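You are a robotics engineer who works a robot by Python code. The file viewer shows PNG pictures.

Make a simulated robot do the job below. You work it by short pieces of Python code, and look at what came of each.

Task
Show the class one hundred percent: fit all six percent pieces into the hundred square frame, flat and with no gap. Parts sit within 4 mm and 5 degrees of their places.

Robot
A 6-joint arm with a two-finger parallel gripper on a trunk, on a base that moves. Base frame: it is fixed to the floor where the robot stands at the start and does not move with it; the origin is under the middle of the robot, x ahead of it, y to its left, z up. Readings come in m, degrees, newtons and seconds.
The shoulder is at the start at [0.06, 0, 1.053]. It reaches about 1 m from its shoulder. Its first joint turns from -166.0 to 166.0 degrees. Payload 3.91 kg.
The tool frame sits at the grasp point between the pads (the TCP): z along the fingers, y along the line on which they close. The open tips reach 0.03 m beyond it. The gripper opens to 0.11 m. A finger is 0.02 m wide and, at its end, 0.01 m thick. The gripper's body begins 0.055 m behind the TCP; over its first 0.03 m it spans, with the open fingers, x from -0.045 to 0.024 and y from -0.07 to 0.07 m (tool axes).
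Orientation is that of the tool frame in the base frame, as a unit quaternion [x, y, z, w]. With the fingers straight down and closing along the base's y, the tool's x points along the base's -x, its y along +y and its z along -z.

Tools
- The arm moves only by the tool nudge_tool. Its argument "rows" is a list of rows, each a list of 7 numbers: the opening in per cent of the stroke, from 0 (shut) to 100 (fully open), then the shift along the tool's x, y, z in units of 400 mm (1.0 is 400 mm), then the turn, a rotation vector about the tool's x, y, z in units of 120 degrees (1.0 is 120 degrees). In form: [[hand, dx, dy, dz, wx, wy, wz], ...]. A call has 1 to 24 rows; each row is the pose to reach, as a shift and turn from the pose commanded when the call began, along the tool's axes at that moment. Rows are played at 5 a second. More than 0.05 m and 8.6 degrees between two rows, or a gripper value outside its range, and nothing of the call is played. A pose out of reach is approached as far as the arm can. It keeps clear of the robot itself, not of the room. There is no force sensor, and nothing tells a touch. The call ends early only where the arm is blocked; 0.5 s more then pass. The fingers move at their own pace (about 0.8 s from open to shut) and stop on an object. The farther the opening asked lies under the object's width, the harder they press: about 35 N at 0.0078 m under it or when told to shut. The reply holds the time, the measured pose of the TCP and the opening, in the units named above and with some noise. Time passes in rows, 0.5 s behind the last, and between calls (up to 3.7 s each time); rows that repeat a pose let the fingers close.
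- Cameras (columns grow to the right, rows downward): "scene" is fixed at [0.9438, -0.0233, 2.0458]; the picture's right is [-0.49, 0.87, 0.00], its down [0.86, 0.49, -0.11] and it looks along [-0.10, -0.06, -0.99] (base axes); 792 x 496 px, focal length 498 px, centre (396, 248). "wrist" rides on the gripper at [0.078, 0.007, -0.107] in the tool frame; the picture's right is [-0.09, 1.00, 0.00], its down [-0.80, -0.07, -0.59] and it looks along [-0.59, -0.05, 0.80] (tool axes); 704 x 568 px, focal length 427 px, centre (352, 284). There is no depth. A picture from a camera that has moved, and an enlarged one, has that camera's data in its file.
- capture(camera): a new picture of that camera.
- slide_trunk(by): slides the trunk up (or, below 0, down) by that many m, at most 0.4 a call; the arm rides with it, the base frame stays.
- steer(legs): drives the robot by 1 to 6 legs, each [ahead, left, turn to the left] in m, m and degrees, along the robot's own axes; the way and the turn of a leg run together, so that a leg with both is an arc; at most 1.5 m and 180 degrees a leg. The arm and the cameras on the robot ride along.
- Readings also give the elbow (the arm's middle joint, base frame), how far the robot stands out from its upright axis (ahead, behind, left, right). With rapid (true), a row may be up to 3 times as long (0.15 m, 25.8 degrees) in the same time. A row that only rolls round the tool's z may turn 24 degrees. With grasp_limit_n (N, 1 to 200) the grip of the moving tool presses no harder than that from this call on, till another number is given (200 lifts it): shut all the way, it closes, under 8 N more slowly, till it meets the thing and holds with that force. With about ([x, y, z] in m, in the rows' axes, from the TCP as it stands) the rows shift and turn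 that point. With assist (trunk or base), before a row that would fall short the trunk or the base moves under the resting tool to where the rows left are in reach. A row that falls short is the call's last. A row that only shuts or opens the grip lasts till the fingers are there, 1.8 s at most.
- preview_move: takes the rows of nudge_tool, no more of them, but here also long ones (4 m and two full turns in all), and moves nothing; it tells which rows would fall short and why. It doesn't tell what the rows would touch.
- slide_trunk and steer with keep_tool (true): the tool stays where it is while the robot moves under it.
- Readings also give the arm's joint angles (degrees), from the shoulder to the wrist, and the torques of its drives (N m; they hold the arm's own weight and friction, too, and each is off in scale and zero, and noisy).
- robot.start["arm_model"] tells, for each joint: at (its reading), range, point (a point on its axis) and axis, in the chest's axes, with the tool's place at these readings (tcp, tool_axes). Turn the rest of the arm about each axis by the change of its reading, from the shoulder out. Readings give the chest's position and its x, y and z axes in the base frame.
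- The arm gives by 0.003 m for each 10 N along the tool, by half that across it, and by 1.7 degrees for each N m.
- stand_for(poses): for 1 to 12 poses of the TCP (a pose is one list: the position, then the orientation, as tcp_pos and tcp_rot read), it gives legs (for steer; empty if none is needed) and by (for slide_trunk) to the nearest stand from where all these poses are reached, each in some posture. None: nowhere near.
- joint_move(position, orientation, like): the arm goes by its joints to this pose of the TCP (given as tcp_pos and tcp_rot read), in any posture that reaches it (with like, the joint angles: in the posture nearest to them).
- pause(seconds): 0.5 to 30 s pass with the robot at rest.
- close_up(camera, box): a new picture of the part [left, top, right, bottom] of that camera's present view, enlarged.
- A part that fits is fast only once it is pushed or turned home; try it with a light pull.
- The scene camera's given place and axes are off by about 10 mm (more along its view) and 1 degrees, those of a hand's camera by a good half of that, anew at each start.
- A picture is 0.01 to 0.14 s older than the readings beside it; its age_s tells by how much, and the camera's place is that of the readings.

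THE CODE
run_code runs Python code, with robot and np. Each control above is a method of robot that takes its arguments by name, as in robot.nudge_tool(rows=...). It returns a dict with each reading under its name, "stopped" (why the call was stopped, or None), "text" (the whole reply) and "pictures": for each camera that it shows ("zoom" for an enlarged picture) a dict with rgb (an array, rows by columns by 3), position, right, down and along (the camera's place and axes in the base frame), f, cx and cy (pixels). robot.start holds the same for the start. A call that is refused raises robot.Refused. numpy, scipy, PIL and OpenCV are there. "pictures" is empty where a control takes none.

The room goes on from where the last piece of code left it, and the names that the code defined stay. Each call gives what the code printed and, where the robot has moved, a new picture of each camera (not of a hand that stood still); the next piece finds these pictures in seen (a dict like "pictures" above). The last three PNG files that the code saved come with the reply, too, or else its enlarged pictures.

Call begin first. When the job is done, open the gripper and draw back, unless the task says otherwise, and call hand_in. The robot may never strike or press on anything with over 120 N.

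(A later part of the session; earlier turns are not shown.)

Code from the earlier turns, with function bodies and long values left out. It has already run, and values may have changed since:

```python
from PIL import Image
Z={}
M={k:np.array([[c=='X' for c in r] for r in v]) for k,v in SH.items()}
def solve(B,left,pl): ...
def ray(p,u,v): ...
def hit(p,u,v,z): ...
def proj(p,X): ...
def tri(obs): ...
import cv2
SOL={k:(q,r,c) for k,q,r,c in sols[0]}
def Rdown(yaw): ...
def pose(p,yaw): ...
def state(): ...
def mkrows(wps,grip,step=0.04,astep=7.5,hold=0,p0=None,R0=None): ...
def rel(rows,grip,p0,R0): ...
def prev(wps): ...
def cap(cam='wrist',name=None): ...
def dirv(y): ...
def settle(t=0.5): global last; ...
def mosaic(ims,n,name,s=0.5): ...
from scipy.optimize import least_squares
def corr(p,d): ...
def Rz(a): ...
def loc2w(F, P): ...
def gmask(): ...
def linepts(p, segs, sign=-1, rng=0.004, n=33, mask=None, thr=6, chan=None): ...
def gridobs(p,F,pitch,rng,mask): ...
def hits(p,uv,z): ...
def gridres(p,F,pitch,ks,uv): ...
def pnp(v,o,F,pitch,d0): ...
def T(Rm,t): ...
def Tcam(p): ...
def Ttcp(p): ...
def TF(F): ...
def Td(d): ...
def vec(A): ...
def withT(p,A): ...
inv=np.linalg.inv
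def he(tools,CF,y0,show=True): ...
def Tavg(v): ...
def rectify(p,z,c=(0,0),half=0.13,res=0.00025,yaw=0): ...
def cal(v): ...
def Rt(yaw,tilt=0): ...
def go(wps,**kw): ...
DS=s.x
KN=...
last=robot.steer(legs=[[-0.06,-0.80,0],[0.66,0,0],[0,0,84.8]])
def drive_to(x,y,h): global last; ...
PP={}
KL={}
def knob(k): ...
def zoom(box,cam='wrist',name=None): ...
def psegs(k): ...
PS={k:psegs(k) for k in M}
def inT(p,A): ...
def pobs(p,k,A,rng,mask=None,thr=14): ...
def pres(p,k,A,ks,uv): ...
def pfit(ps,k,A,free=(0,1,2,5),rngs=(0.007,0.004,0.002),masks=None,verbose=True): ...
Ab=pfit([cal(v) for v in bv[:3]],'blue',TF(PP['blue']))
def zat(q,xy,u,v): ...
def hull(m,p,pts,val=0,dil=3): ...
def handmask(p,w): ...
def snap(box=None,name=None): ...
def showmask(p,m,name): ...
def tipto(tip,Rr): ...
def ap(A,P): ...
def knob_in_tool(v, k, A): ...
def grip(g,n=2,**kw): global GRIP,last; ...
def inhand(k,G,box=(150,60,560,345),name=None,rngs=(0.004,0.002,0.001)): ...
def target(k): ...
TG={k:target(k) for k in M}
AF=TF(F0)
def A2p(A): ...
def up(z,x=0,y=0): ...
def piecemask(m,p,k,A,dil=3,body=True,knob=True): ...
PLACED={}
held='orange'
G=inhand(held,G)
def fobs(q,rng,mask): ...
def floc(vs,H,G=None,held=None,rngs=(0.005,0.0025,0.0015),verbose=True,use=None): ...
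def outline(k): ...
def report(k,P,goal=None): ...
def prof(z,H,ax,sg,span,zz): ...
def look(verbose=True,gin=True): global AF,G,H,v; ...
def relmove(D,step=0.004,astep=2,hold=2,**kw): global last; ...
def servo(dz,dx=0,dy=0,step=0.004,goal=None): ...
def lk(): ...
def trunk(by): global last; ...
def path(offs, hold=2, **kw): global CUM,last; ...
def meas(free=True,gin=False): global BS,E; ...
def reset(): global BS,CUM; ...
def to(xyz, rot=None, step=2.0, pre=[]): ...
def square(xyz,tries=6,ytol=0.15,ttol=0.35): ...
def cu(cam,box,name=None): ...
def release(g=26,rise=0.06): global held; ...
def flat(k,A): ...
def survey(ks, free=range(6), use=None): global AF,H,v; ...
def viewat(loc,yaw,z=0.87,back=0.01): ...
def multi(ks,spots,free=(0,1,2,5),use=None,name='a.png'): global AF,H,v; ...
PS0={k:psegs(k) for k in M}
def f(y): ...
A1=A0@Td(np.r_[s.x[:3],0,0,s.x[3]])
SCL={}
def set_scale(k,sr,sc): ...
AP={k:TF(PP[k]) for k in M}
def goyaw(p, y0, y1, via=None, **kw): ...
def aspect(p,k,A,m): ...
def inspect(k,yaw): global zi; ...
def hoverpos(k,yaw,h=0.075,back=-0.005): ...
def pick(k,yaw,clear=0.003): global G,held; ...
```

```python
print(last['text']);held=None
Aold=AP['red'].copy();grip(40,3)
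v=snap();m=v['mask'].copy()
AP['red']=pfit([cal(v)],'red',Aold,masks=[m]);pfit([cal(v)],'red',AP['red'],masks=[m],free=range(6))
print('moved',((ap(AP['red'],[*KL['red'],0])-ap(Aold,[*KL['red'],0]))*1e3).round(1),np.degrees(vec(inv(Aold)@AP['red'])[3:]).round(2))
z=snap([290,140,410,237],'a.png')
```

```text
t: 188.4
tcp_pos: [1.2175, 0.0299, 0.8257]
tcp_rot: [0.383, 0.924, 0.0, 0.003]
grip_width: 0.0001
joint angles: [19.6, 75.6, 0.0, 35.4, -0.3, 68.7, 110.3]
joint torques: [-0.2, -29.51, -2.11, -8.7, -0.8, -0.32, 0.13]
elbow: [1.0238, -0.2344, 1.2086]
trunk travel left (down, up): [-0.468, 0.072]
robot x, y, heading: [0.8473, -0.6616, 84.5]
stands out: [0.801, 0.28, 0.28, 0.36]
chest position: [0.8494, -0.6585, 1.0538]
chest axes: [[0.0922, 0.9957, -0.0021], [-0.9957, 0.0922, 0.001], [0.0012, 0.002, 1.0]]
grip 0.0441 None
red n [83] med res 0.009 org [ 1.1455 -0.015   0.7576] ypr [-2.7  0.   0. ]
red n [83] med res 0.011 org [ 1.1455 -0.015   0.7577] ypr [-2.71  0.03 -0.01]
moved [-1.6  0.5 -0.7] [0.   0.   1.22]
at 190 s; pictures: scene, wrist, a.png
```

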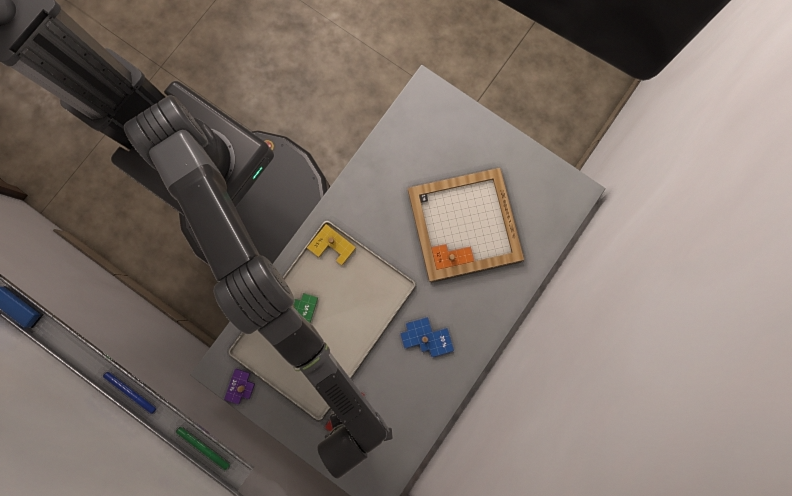

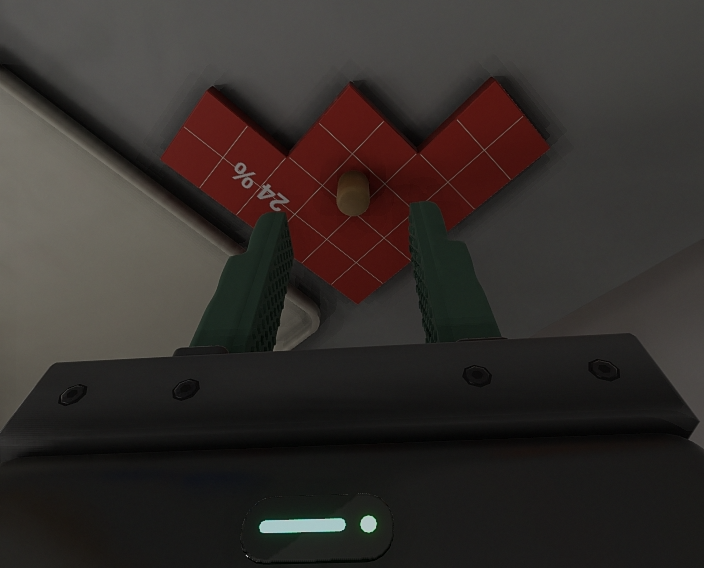

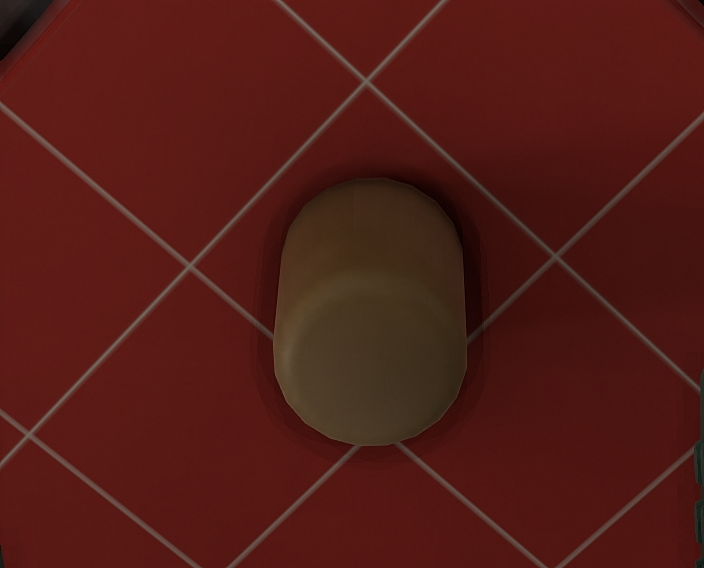

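```python
def approach(k,yaw,clear=0.002):
    global G
    Rr=Rt(yaw)
    for h,st in((0.015,0.02),(0.001,0.007)):
        c=ap(AP[k],[*KL[k],0])
        go([(c+[0,0,0.03+clear+h],Rr)],grip=32,step=st,quiet=True);settle()
        v=snap();m=v['mask'].copy();piecemask(m,cal(v),k,AP[k],body=False)
        AP[k]=pfit([cal(v)],k,AP[k],masks=[m],rngs=(0.004,0.002),verbose=False)
        G=inv(Tavg(v))@AP[k];kt=ap(G,[*KL[k],0]);print('  knob foot in tool',(kt*1e3).round(1))
    for i in range(4):
        if abs(kt[0])<0.0012 and abs(kt[1])<0.0008 and abs(kt[2]-0.03-clear)<0.0007: break
        relmove(up(kt[2]-0.03-clear,kt[0],kt[1]))
        v=snap();AP[k]=pfit([cal(v)],k,AP[k],masks=[v['mask']],rngs=(0.004,0.002),verbose=False)
        G=inv(Tavg(v))@AP[k];kt=ap(G,[*KL[k],0]);print('  knob foot in tool',(kt*1e3).round(1))
BOX=(130,30,580,345)
def close_and_test(k):
    global G,held
    grip(0,5,grasp_limit_n=200);held=k;settle()
    G=inhand(k,G,box=BOX)
    relmove(up(-0.004),step=0.001);print('w',last['grip_width'],last['tcp_pos']);G=inhand(k,G,box=BOX)
    settle(2.0);print('w',last['grip_width']);G=inhand(k,G,box=BOX,name='a.png')
approach('red',-45)
close_and_test('red')
```

```text
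knob foot in tool [-0.  -0.8 47.2]
  knob foot in tool [ 1.1 -0.4 33.4]
  knob foot in tool [-0.3  0.1 31.2]
  knob foot in tool [-0.3  0.1 31.2]
  knob foot in tool [-0.   0.9 32.8]
  knob foot in tool [-0.2 -0.5 32.3]
grip 0.0126 None
red n [44] med res 0.002 org [ 0.0189 -0.0843  0.0319] ypr [137.87   0.03 179.81]
  knob mid in tool [-0.33 -0.27 22.08] normal [ 0.0026  0.0022 -1.    ]
w 0.0126 [1.2179, 0.0325, 0.7932]
red n [44] med res 0.003 org [ 0.0189 -0.0843  0.032 ] ypr [137.86   0.03 179.82]
  knob mid in tool [-0.33 -0.27 22.08] normal [ 0.0026  0.002  -1.    ]
w 0.0126
red n [45] med res 0.003 org [ 0.0188 -0.0843  0.032 ] ypr [137.86   0.04 179.82]
  knob mid in tool [-0.33 -0.27 22.07] normal [ 0.0026  0.0019 -1.    ]
at 204 s; pictures: scene, wrist, a.png
```

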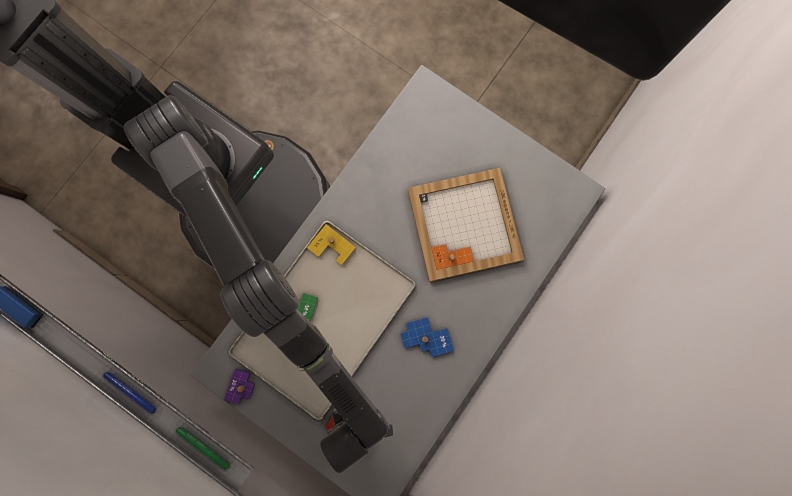

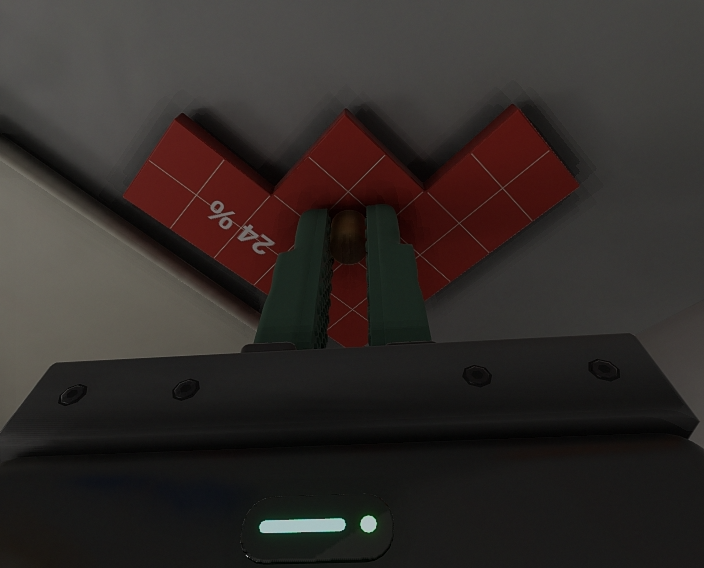

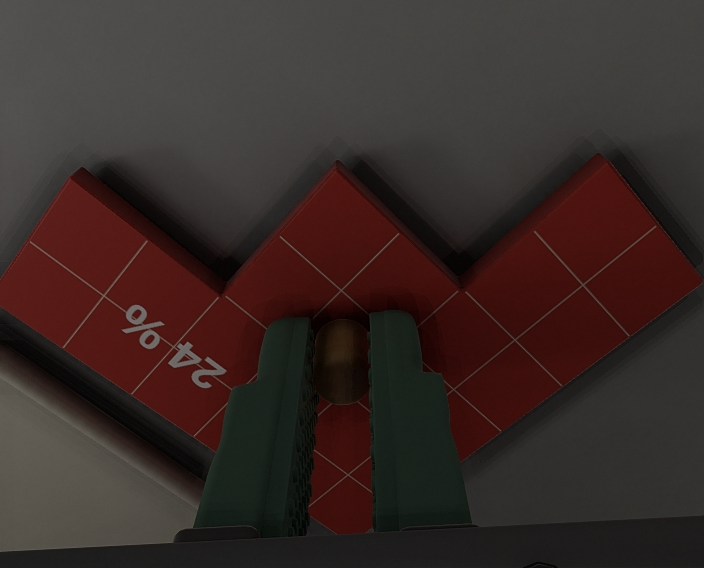

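```python
def chk(name=None):
    global G
    settle()
    if last['grip_width']<0.011: raise RuntimeError('lost the piece')
    G=inhand(held,G,box=BOX,name=name,rngs=(0.003,0.001))
def lift(z):
    while state()[0][2]<z-0.004:
        p,Rr=state();go([(np.r_[p[:2],min(z,p[2]+0.016)],Rr)],step=0.004,quiet=True);settle()
        print('z',last['tcp_pos'][2],'w',last['grip_width'])
        if last['grip_width']<0.011: raise RuntimeError('lost the piece')
    chk()
def carry(p,y0,y1):
    p0=state()[0];n=max(1,int(np.ceil(abs(y1-y0)/60)))
    go([(p0+(np.array(p)-p0)*i/n,Rt(y0+(y1-y0)*i/n)) for i in range(1,n+1)],astep=6,step=0.02);chk()
lift(0.835)
carry([1.05,-0.06,0.835],-45,30)
carry([0.92,-0.06,0.84],30,182)
```

```text
z 0.81 w 0.0126
z 0.8254 w 0.0126
z 0.8353 w 0.0126
red n [44] med res 0.003 org [ 0.0188 -0.0843  0.032 ] ypr [137.84   0.05 179.85]
  knob mid in tool [-0.33 -0.27 22.08] normal [ 0.0024  0.0014 -1.    ]
at [ 1.0457 -0.0584  0.8356] err mm [-4.3  1.6  0.6] rot err [ 0.06 -0.22 -0.09] w 0.0126 j [7.9, 58.1, 0.0, 74.7, -0.2, 47.1, 47.1]
red n [44] med res 0.003 org [ 0.0188 -0.0843  0.032 ] ypr [137.83   0.05 179.86]
  knob mid in tool [-0.34 -0.27 22.09] normal [ 0.0023  0.0012 -1.    ]
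at [ 0.922  -0.06    0.8399] err mm [ 2.   0.  -0.1] rot err [ 0.12 -0.11 -0.51] w 0.0126 j [-5.0, 55.1, 0.0, 81.2, -0.1, 43.5, -91.7]
red n [44] med res 0.003 org [ 0.0188 -0.0843  0.0321] ypr [137.81   0.06 179.88]
  knob mid in tool [-0.33 -0.27 22.09] normal [ 0.0022  0.0008 -1.    ]
at 221 s; pictures: scene, wrist, 358_zoom.png, 361_zoom.png, 365_zoom.png
```

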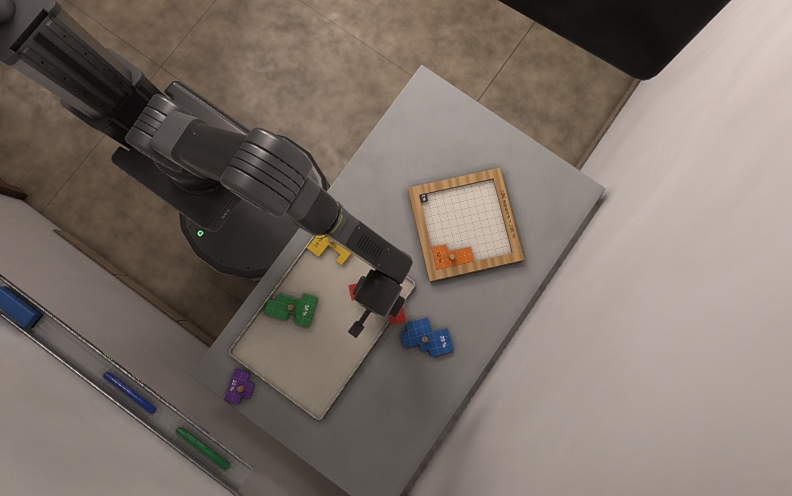

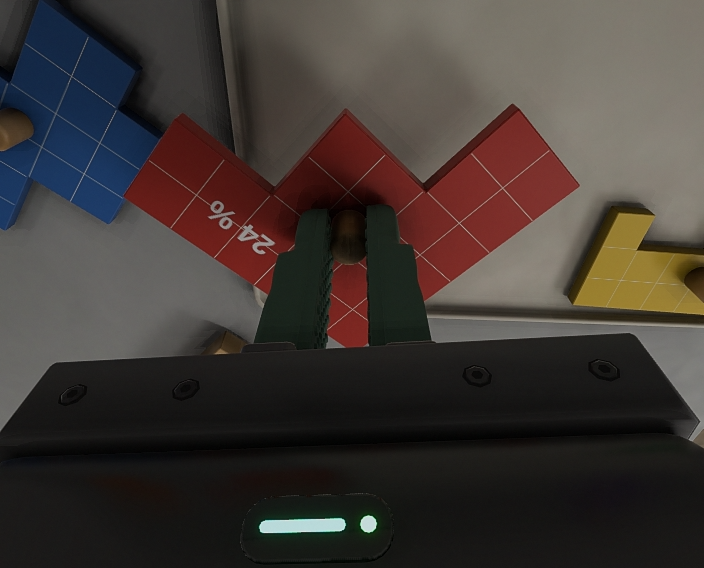

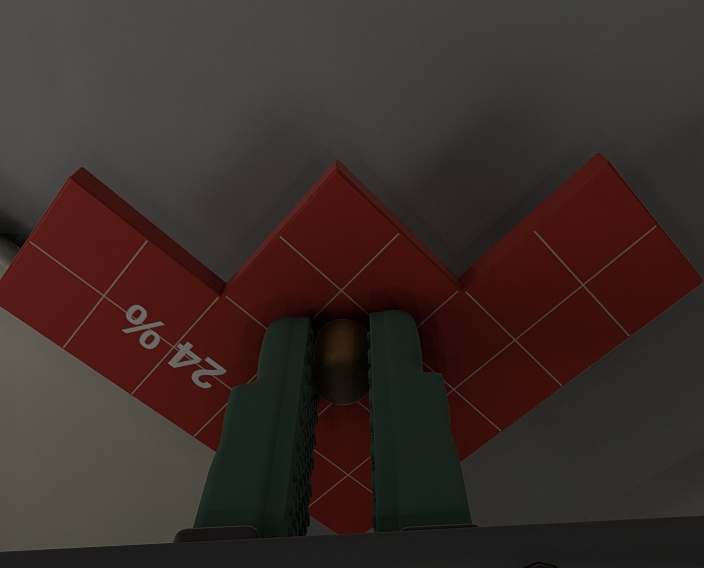

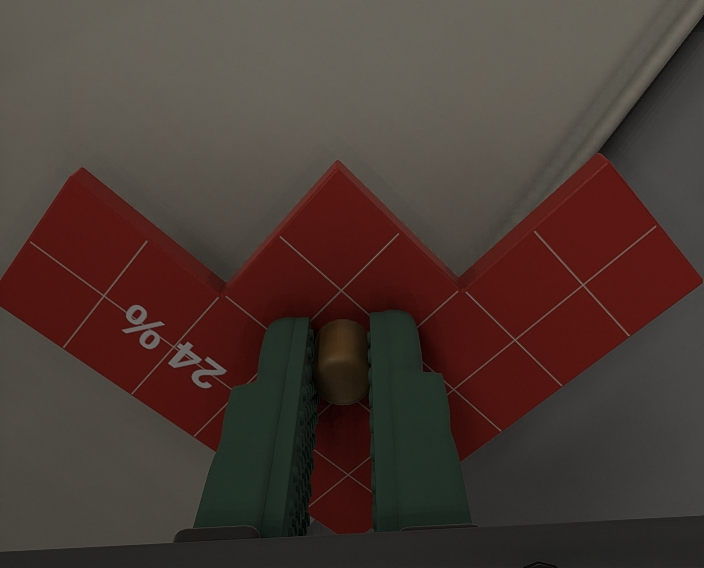

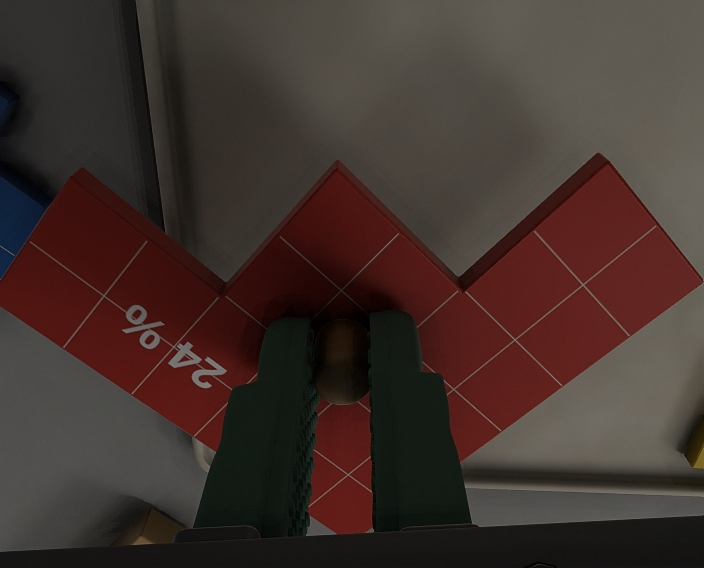

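```python
def tohover(dx=0,dy=0,dz=0.036):
    ph,Rh=A2p(AF@up(dz,dx*1e-3,dy*1e-3)@TG[held]@inv(G))
    go([(ph,Rh)],step=0.02,astep=5);chk()
    look();reset();meas()
def done(name='a.png'): Image.fromarray(snap()['rgb']).save(name)
tohover(2,-2)
to([2,-2,20],[0,0,0],step=4);meas()
square([2,-2,12])
to([2,-2,5]);meas()
to([2,-2,2]);meas(gin=True)
done()
```

```text
at [0.5745 0.0354 0.8365] err mm [-1.  -0.3 -1.4] rot err [ 0.18 -0.07  0.63] w 0.0126 j [-34.4, 69.8, 0.0, 46.5, -0.2, 63.5, -62.2]
red n [44] med res 0.003 org [ 0.0187 -0.0843  0.0321] ypr [137.79   0.07 179.89]
  knob mid in tool [-0.33 -0.27 22.1 ] normal [ 0.0022  0.0007 -1.    ]
  floc n {'floor': 100, 'orange': 0} med 0.005
  red offset mm [ 0.2  -1.26 34.76] rot [-0.04 -0.17  0.18] max corner xy 1.42 z range 34.58 34.96
  E [ 0.2  -1.26 34.76 -0.04 -0.17  0.18] cmd [ 0.2  -1.26 34.76] z 34.58..34.96
  E [ 2.15 -2.36 20.94 -0.06 -0.2   0.17] cmd [ 2.08 -2.18 20.47] z 20.72..21.18
  E [ 1.7  -2.01 12.29 -0.04 -0.18  0.17] cmd [ 1.9 -2.  12.1] z 12.10..12.50
  E [ 2.94 -1.57 11.16  0.29 -0.    0.07] cmd [ 2.24 -1.89 11.79] z 10.81..11.42
  E [ 2.41 -1.8   5.45  0.29 -0.01  0.06] cmd [ 2.08 -1.96  5.09] z 5.09..5.71
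  E [ 2.15 -2.02  2.5   0.26 -0.02  0.09] cmd [ 2.03 -2.    2.08] z 2.16..2.76
at 234 s; pictures: scene, wrist, a.png
```

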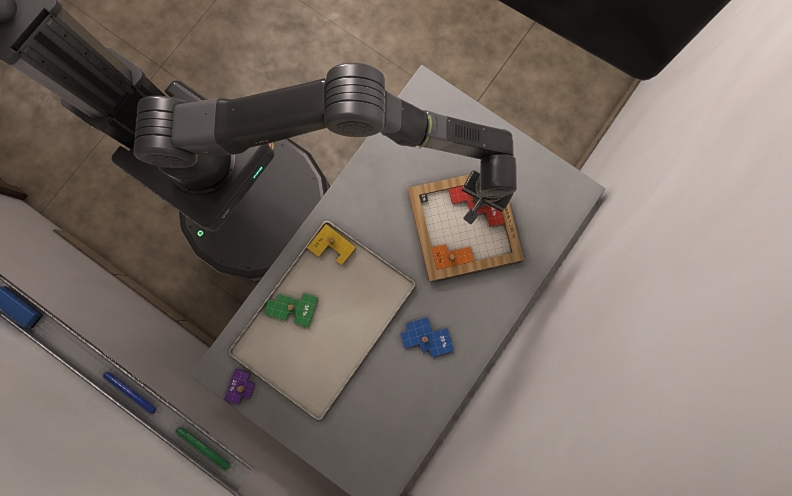

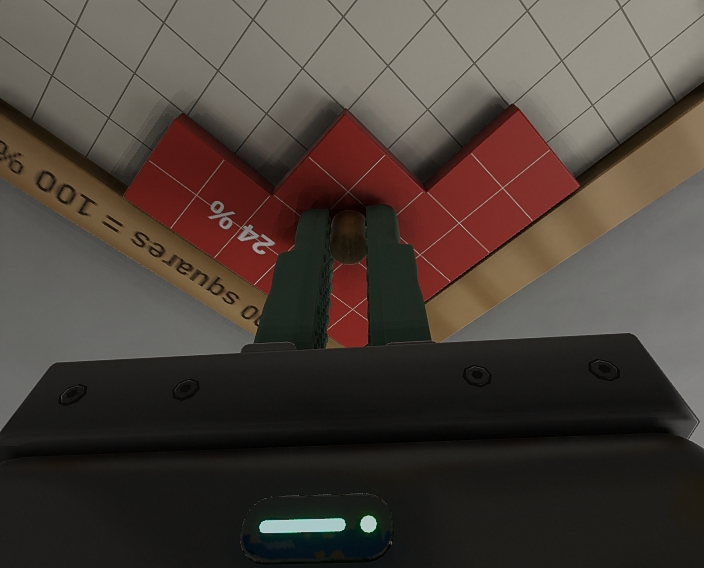

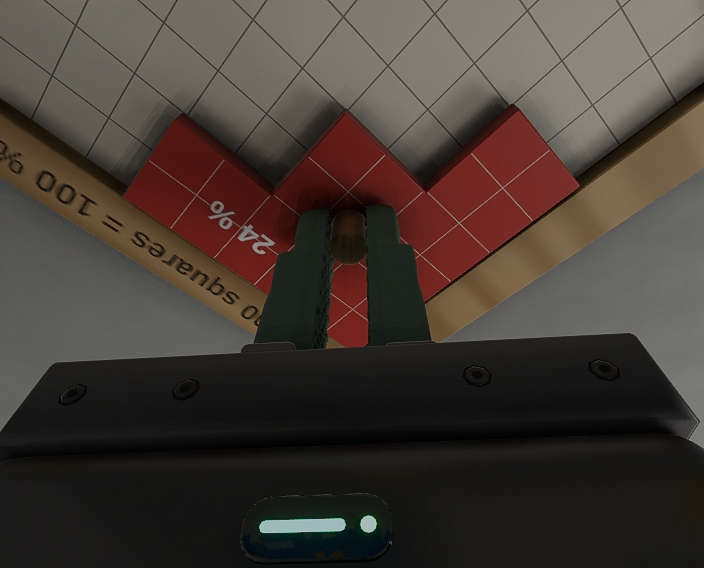

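```python
to([-0.1,0.1,1.3],step=1);meas(False,True)
to([-0.9,0.9,1.0],step=1);meas(False,True)
to([-0.7,0.7,-0.2],step=1);meas(False,True);done()
```

```text
E [-0.19 -0.23  0.66  0.27 -0.01  0.09] cmd [-0.1  0.1  1.3] z 0.32..0.91
  E [-0.81  0.77  1.21  0.25 -0.04  0.  ] cmd [-0.9  0.9  1. ] z 0.87..1.47
  E [-0.8   0.78  0.24  0.18 -0.01  0.  ] cmd [-0.7  0.7 -0.2] z 0.00..0.41
at 239 s; pictures: scene, wrist, a.png
```

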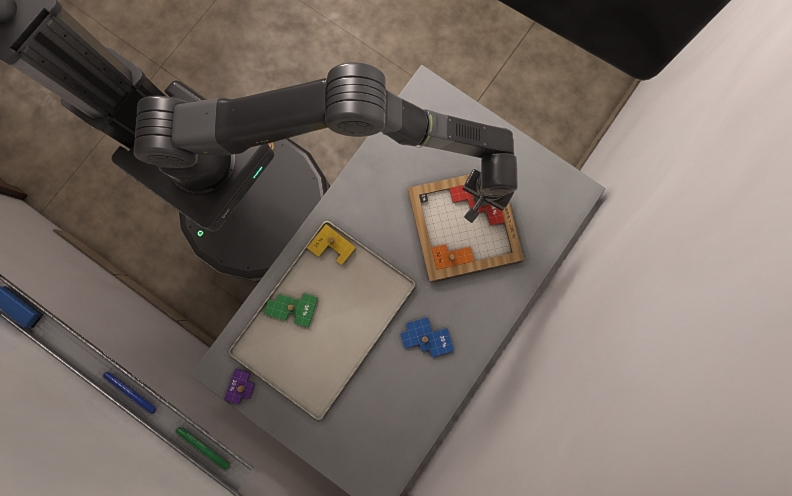

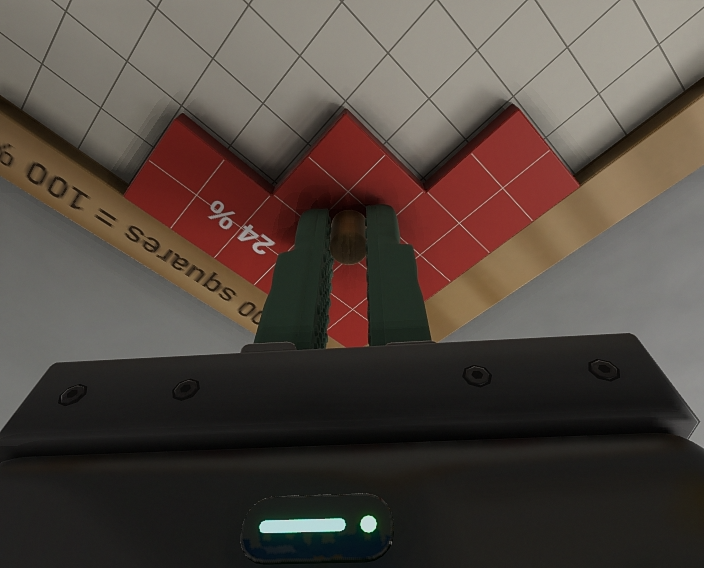

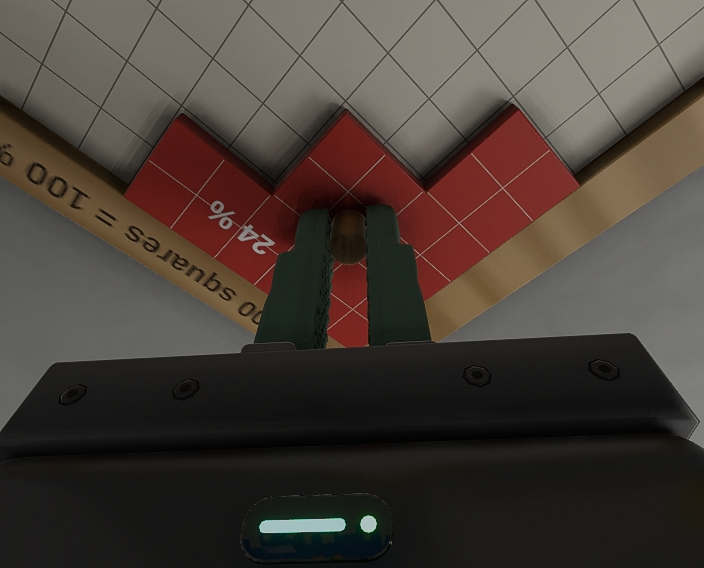

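```python
k=release(rise=0.07);PLACED[k]=flat(k,PLACED[k])
o=survey([k],free=range(6));o=survey([k],free=(0,1,5));PLACED[k]=o[k];Image.fromarray(v['rgb']).save('b.png')
GRIP=50
goyaw(hoverpos('blue',215),182,215);settle()
a=inspect('blue',215)
```

```text
grip 0.0288 None
  floc n {'floor': 71, 'orange': 0, 'red': 0} med 0.008
  red offset mm [-0.77  0.77  0.04] rot [-0.03  0.04  0.01] max corner xy 0.78 z range -0.03 0.11
  floc n {'floor': 71, 'orange': 0, 'red': 0} med 0.008
  red offset mm [-0.79  0.78  0.  ] rot [ 0.    0.   -0.01] max corner xy 0.79 z range 0.0 0.0
at [0.9534 0.0867 0.8613] err mm [ 2.3  0.4 -0.8] rot err [ 0.01  0.36 -0.09] w 0.0544 j [-2.4, 68.1, 0.0, 46.0, 0.3, 65.9, -127.9]
blue n [80] med res 0.017 org [0.959  0.0124 0.7581] ypr [46.29  0.    0.  ]
  aspect 0.9995 res 0.0032 z 0.7582 tilt [ 0.05 -0.14]
at 247 s; pictures: scene, wrist, b.png, a.png
```

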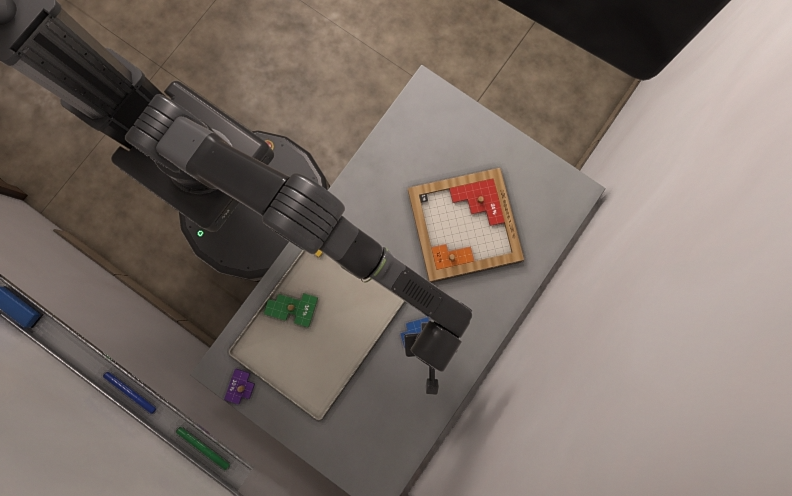

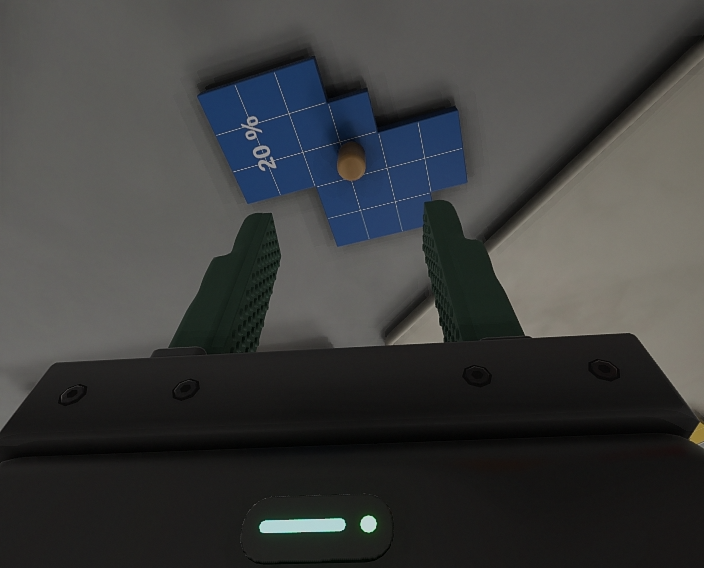

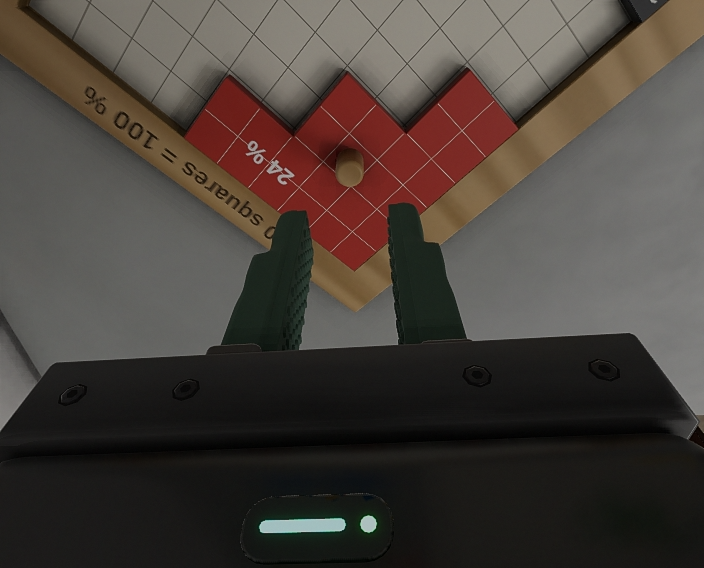

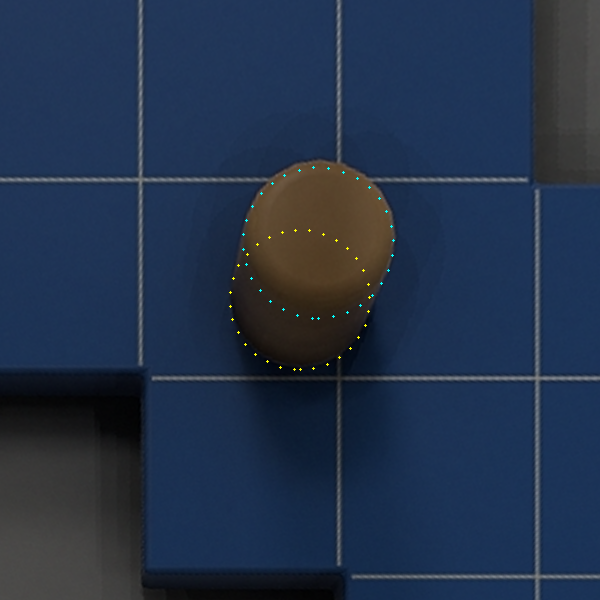

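```python
set_scale('blue',SCL['blue'][0]*a,SCL['blue'][1])
approach('blue',215)
close_and_test('blue')
lift(0.838);done()
```

```text
knob foot in tool [ 0.1  1.1 48.9]
  knob foot in tool [ 0.2  1.9 30.5]
  knob foot in tool [-0.  -0.4 30.6]
  knob foot in tool [-0.5 -0.7 32.8]
  knob foot in tool [ 0.2  0.5 31.4]
grip 0.0128 None
blue n [40] med res 0.003 org [-0.04    0.0648  0.0321] ypr [ -11.17    0.03 -179.72]
  knob mid in tool [ 0.27 -0.33 21.81] normal [ 0.0004  0.0048 -1.    ]
w 0.0128 [0.9539, 0.0877, 0.7933]
blue n [40] med res 0.003 org [-0.04    0.0648  0.0321] ypr [ -11.17    0.03 -179.74]
  knob mid in tool [ 0.27 -0.33 21.81] normal [ 0.0003  0.0045 -1.    ]
w 0.0128
blue n [40] med res 0.003 org [-0.04    0.0648  0.0321] ypr [ -11.16    0.03 -179.76]
  knob mid in tool [ 0.27 -0.33 21.8 ] normal [ 0.0003  0.0042 -1.    ]
z 0.81 w 0.0128
z 0.826 w 0.0128
z 0.8386 w 0.0128
blue n [40] med res 0.003 org [-0.04    0.0648  0.032 ] ypr [ -11.15    0.03 -179.81]
  knob mid in tool [ 0.27 -0.33 21.81] normal [ 0.0001  0.0033 -1.    ]
at 266 s; pictures: scene, wrist, a.png
```

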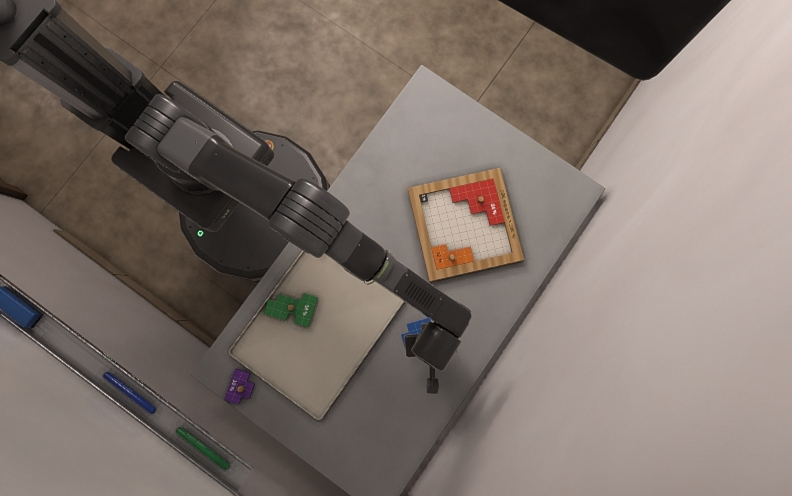

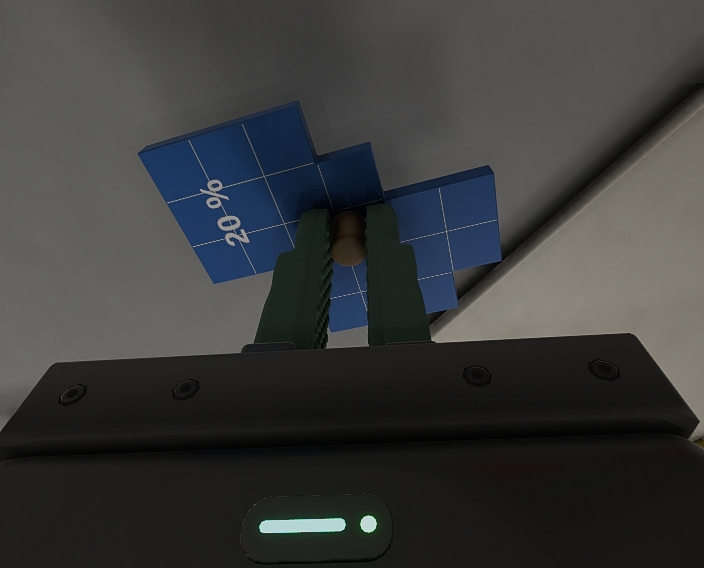

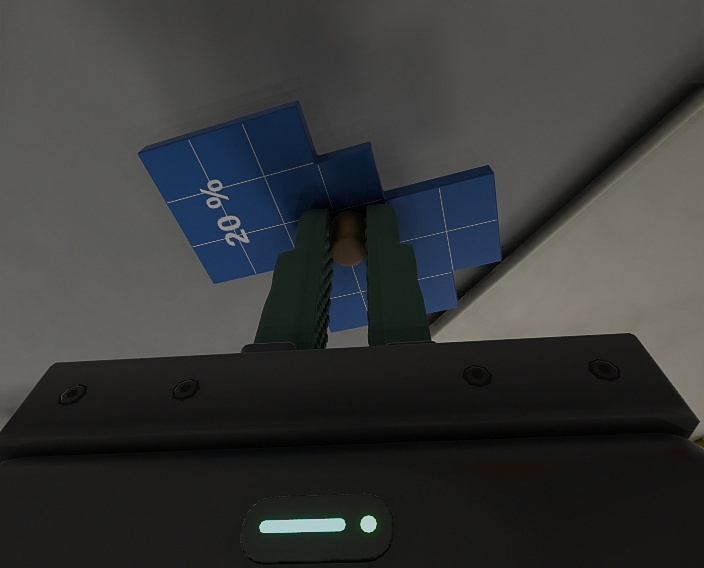

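```python
tohover(2.5,0.6)
to([2.5,0.6,20],[0,0,0],step=4);meas()
square([2.5,0.6,12])
to([2.5,0.6,9.5]);meas(gin=True)
done()
```

```text
at [ 0.64   -0.0275  0.8352] err mm [-0.   1.9 -1.8] rot err [-0.06 -0.18 -0.07] w 0.0128 j [-31.9, 61.2, 0.0, 67.0, -0.1, 51.9, -95.1]
blue n [41] med res 0.004 org [-0.04    0.0647  0.032 ] ypr [ -11.14    0.02 -179.85]
  knob mid in tool [ 0.28 -0.33 21.81] normal [ 0.0002  0.0027 -1.    ]
  floc n {'floor': 78, 'orange': 0, 'red': 52} med 0.006
  blue offset mm [ 3.45  2.37 33.58] rot [-0.07 -0.12 -0.1 ] max corner xy 3.56 z range 33.45 33.67
  E [ 3.45  2.37 33.58 -0.07 -0.12 -0.1 ] cmd [ 3.45  2.37 33.58] z 33.45..33.67
  E [ 3.71 -0.3  20.67 -0.08 -0.1  -0.1 ] cmd [ 3.11  0.15 20.34] z 20.55..20.76
  E [ 3.16  0.19 12.32 -0.08 -0.11 -0.1 ] cmd [ 2.72  0.46 12.11] z 12.19..12.41
  E [ 1.85  0.71  9.52 -0.1  -0.11 -0.11] cmd [2.34 0.63 9.51] z 9.38..9.63
at 275 s; pictures: scene, wrist, a.png
```

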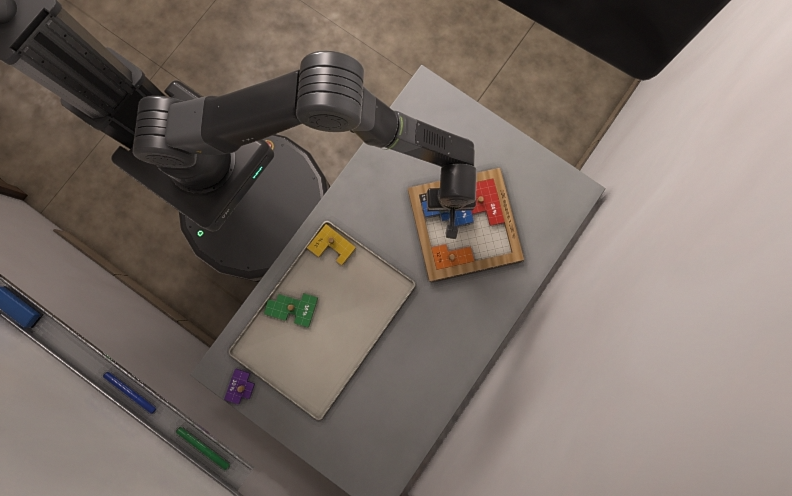

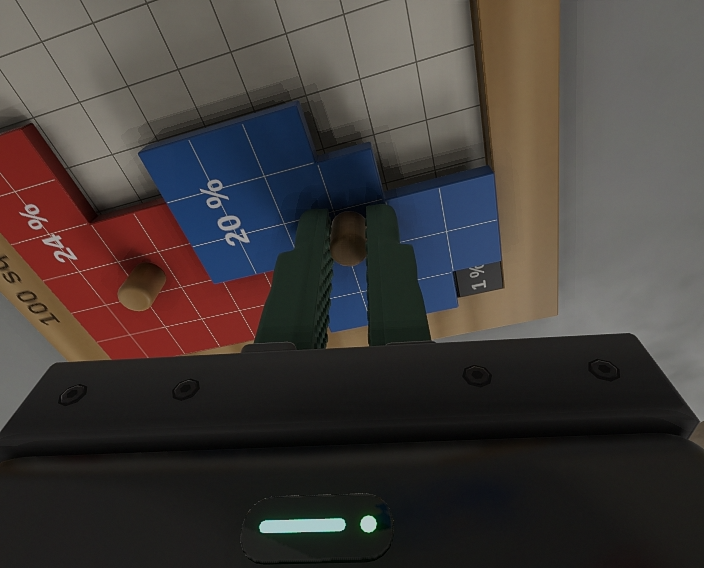

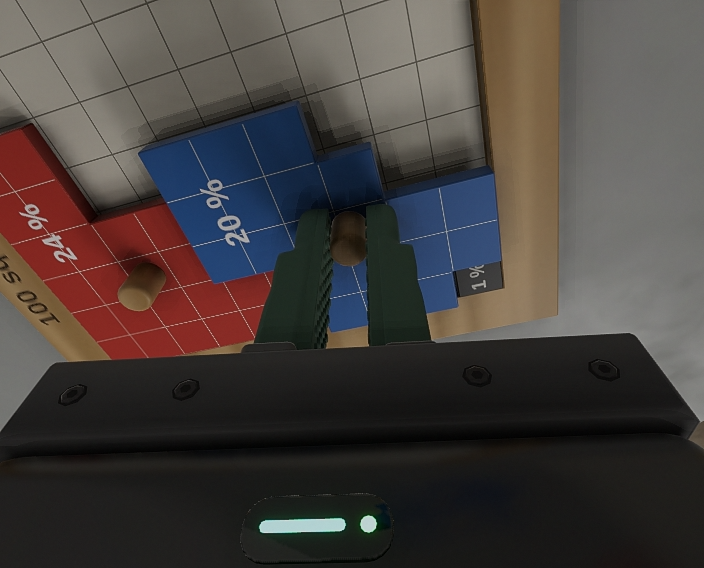

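```python
def descend(x,y,zs=(6.8,4.5,2.0)):
    for z in zs:
        to([x,y,z],step=1.0);meas(False,True)
        if E[2]>z+1.1 or np.hypot(E[3],E[4])>0.8:
            print('CAUGHT');to([x,y,10]);meas(False,True);return False
    return True
ok=descend(2.3,0.55)
if ok:
    to([0.2,0.3,1.3],step=1);meas(False,True)
    to([-0.7,0.2,1.0],step=1);meas(False,True)
done()
```

```text
E [ 1.68  0.87  7.72 -0.1  -0.11 -0.11] cmd [2.3  0.55 6.8 ] z 7.58..7.83
  E [ 1.72  0.55  4.76 -0.11 -0.1  -0.11] cmd [2.3  0.55 4.5 ] z 4.62..4.88
  E [ 2.5   0.51  2.99 -0.11 -0.1  -0.12] cmd [2.3  0.55 2.  ] z 2.84..3.12
  E [ 0.41  0.25  1.57 -0.12 -0.09 -0.12] cmd [0.2 0.3 1.3] z 1.41..1.70
  E [-0.65  0.62  1.44 -0.13 -0.1  -0.1 ] cmd [-0.7  0.2  1. ] z 1.27..1.58
at 283 s; pictures: scene, wrist, a.png
```

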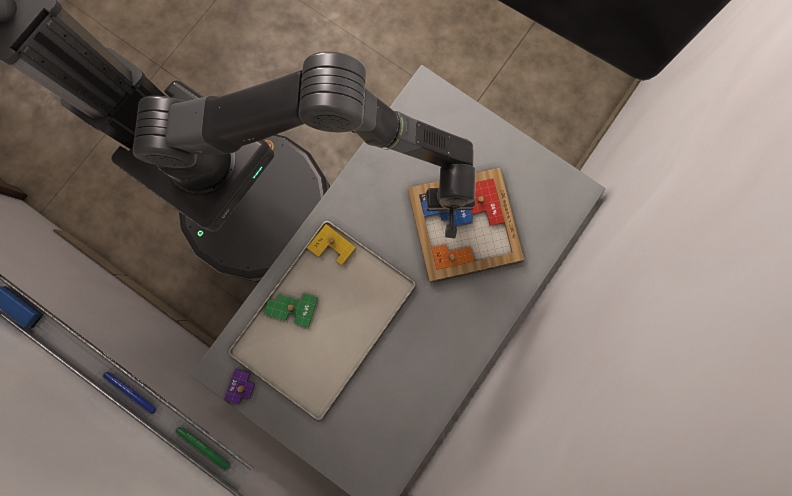

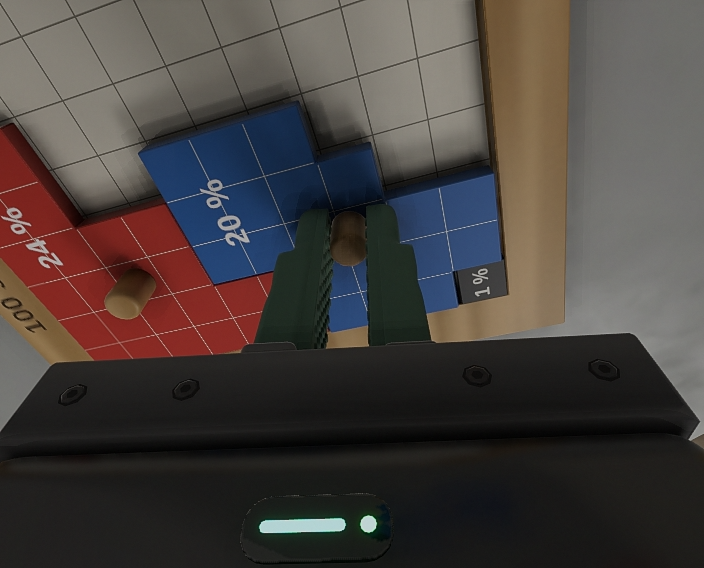

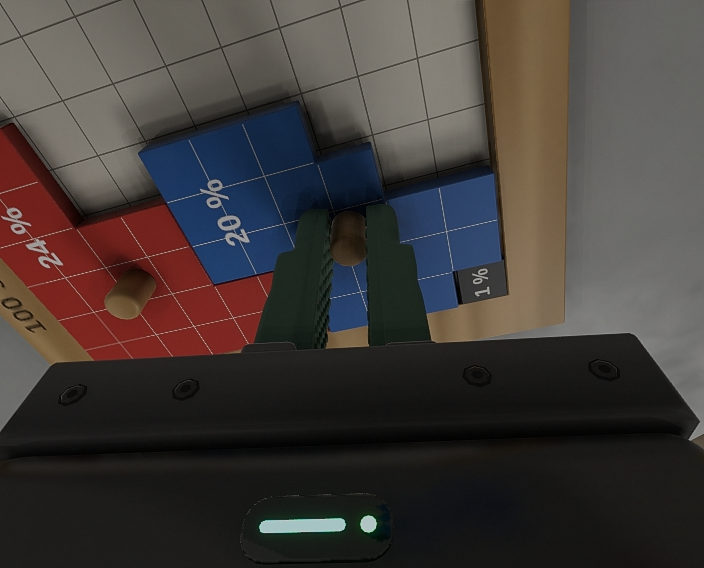

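```python
to([-0.7,0.0,-0.3],step=1);meas(False,True)
assert E[2]<0.7
k=release(rise=0.07);PLACED[k]=flat(k,PLACED[k])
o=survey([k],free=range(6));o=survey([k],free=(0,1,5));PLACED[k]=o[k];Image.fromarray(v['rgb']).save('b.png')
GRIP=50
prev([(hoverpos('yellow',215),Rt(215))])
goyaw(hoverpos('yellow',215),212,215);settle()
a=inspect('yellow',215)
```

```text
E [-0.73 -0.26  0.3  -0.15 -0.15 -0.02] cmd [-0.7  0.  -0.3] z 0.10..0.47
grip 0.0285 None
  floc n {'floor': 62, 'orange': 0, 'red': 66, 'blue': 0} med 0.009
  blue offset mm [-0.65 -0.12  0.03] rot [-0.07  0.01  0.08] max corner xy 0.73 z range -0.07 0.11
  floc n {'floor': 62, 'orange': 0, 'red': 66, 'blue': 0} med 0.009
  blue offset mm [-0.66 -0.12  0.  ] rot [0.   0.   0.06] max corner xy 0.72 z range 0.0 0.0
every row is in reach
at [ 0.8553 -0.2442  0.8627] err mm [ 1.1  2.6 -2.3] rot err [ 0.11  0.03 -0.2 ] w 0.0549 j [-15.5, 39.8, 0.0, 114.6, -0.1, 25.4, -114.5]
yellow n [52] med res 0.022 org [ 0.825  -0.2797  0.7613] ypr [-7.81  0.    0.  ]
  aspect 0.9989 res 0.0031 z 0.7612 tilt [0.02 0.07]
at 292 s; pictures: scene, wrist, b.png, a.png
```

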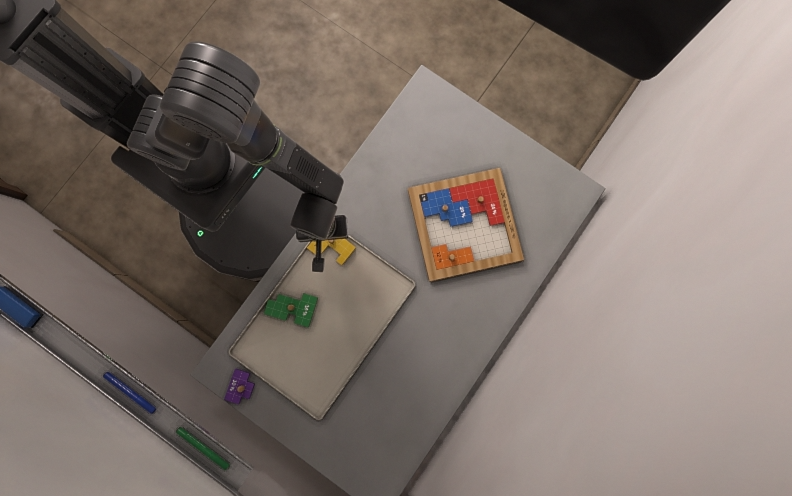

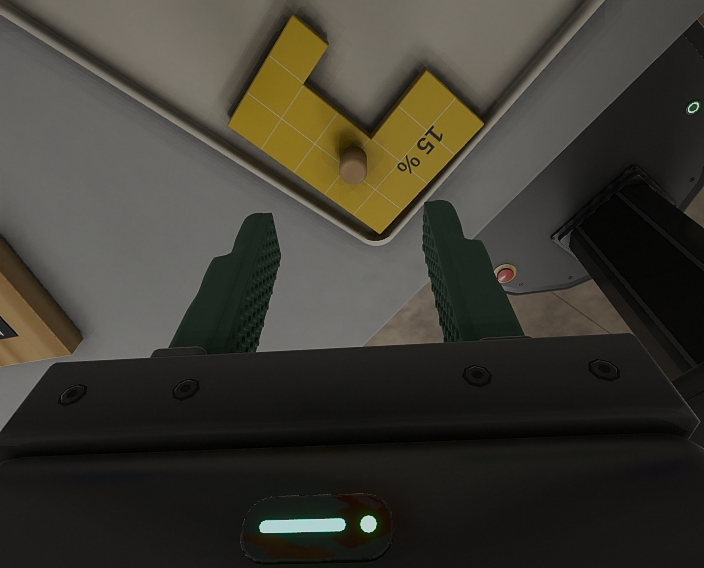

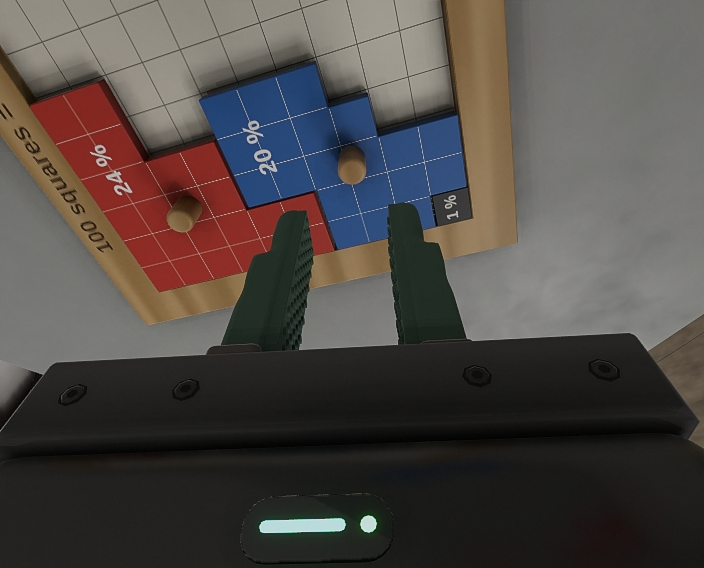

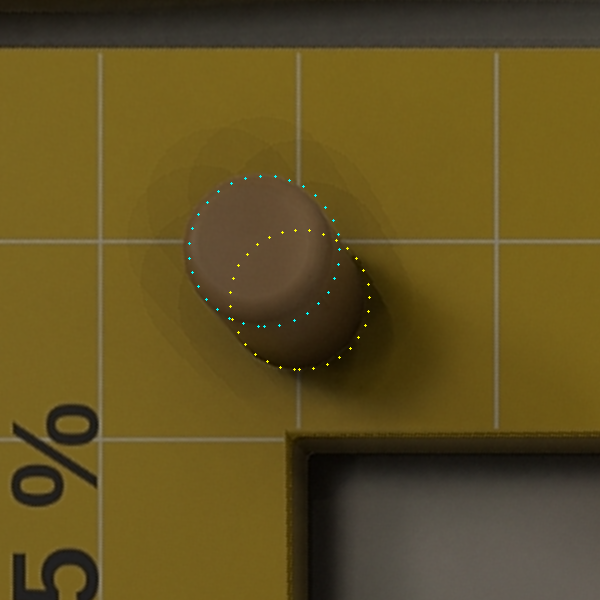

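```python
set_scale('yellow',SCL['yellow'][0]*a,SCL['yellow'][1])
def approach(k,yaw,clear=0.0022,op=27):
    global G
    Rr=Rt(yaw)
    def fit():
        global G
        v=snap();m=v['mask'].copy();piecemask(m,cal(v),k,AP[k],body=False)
        AP[k]=pfit([cal(v)],k,AP[k],masks=[m],rngs=(0.004,0.002),verbose=False)
        G=inv(Tavg(v))@AP[k];kt=ap(G,[*KL[k],0]);print('  knob foot in tool',(kt*1e3).round(1));return kt
    c=ap(AP[k],[*KL[k],0])
    go([(c+[0,0,0.03+clear+0.02],Rr)],grip=op,step=0.02,quiet=True);settle();kt=fit()
    for i in range(5):
        if abs(kt[0])<0.0012 and abs(kt[1])<0.0008 and abs(kt[2]-0.03-clear)<0.0008: break
        g=1 if i==0 else 0.75
        relmove(up(g*(kt[2]-0.03-clear),g*kt[0],g*kt[1]));kt=fit()
approach('yellow',215)
close_and_test('yellow')
p,Rr=state();go([(p+[0.002,0.002,0.004],Rr)],step=0.002,quiet=True)
lift(0.838);done()
```

```text
knob foot in tool [ 1.2 -0.6 53.5]
  knob foot in tool [ 0.5  0.3 30.3]
  knob foot in tool [ 0.3  0.1 31.7]
grip 0.0126 None
yellow n [28] med res 0.002 org [-0.0466  0.0109  0.0321] ypr [  43.21   -0.11 -179.89]
  knob mid in tool [-0.06 -0.6  22.1 ] normal [ 0.      0.0027 -1.    ]
w 0.0126 [0.8559, -0.2431, 0.7984]
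yellow n [28] med res 0.002 org [-0.0466  0.0109  0.0321] ypr [  43.21   -0.1  -179.9 ]
  knob mid in tool [-0.06 -0.6  22.1 ] normal [ 0.      0.0025 -1.    ]
w 0.0126
yellow n [28] med res 0.002 org [-0.0466  0.0109  0.0321] ypr [  43.21   -0.09 -179.91]
  knob mid in tool [-0.06 -0.6  22.1 ] normal [ 0.0001  0.0023 -1.    ]
z 0.8197 w 0.0126
z 0.8349 w 0.0126
yellow n [28] med res 0.003 org [-0.0466  0.0109  0.0321] ypr [  43.22   -0.07 -179.93]
  knob mid in tool [-0.06 -0.6  22.1 ] normal [ 0.0001  0.0017 -1.    ]
at 308 s; pictures: scene, wrist, a.png
```

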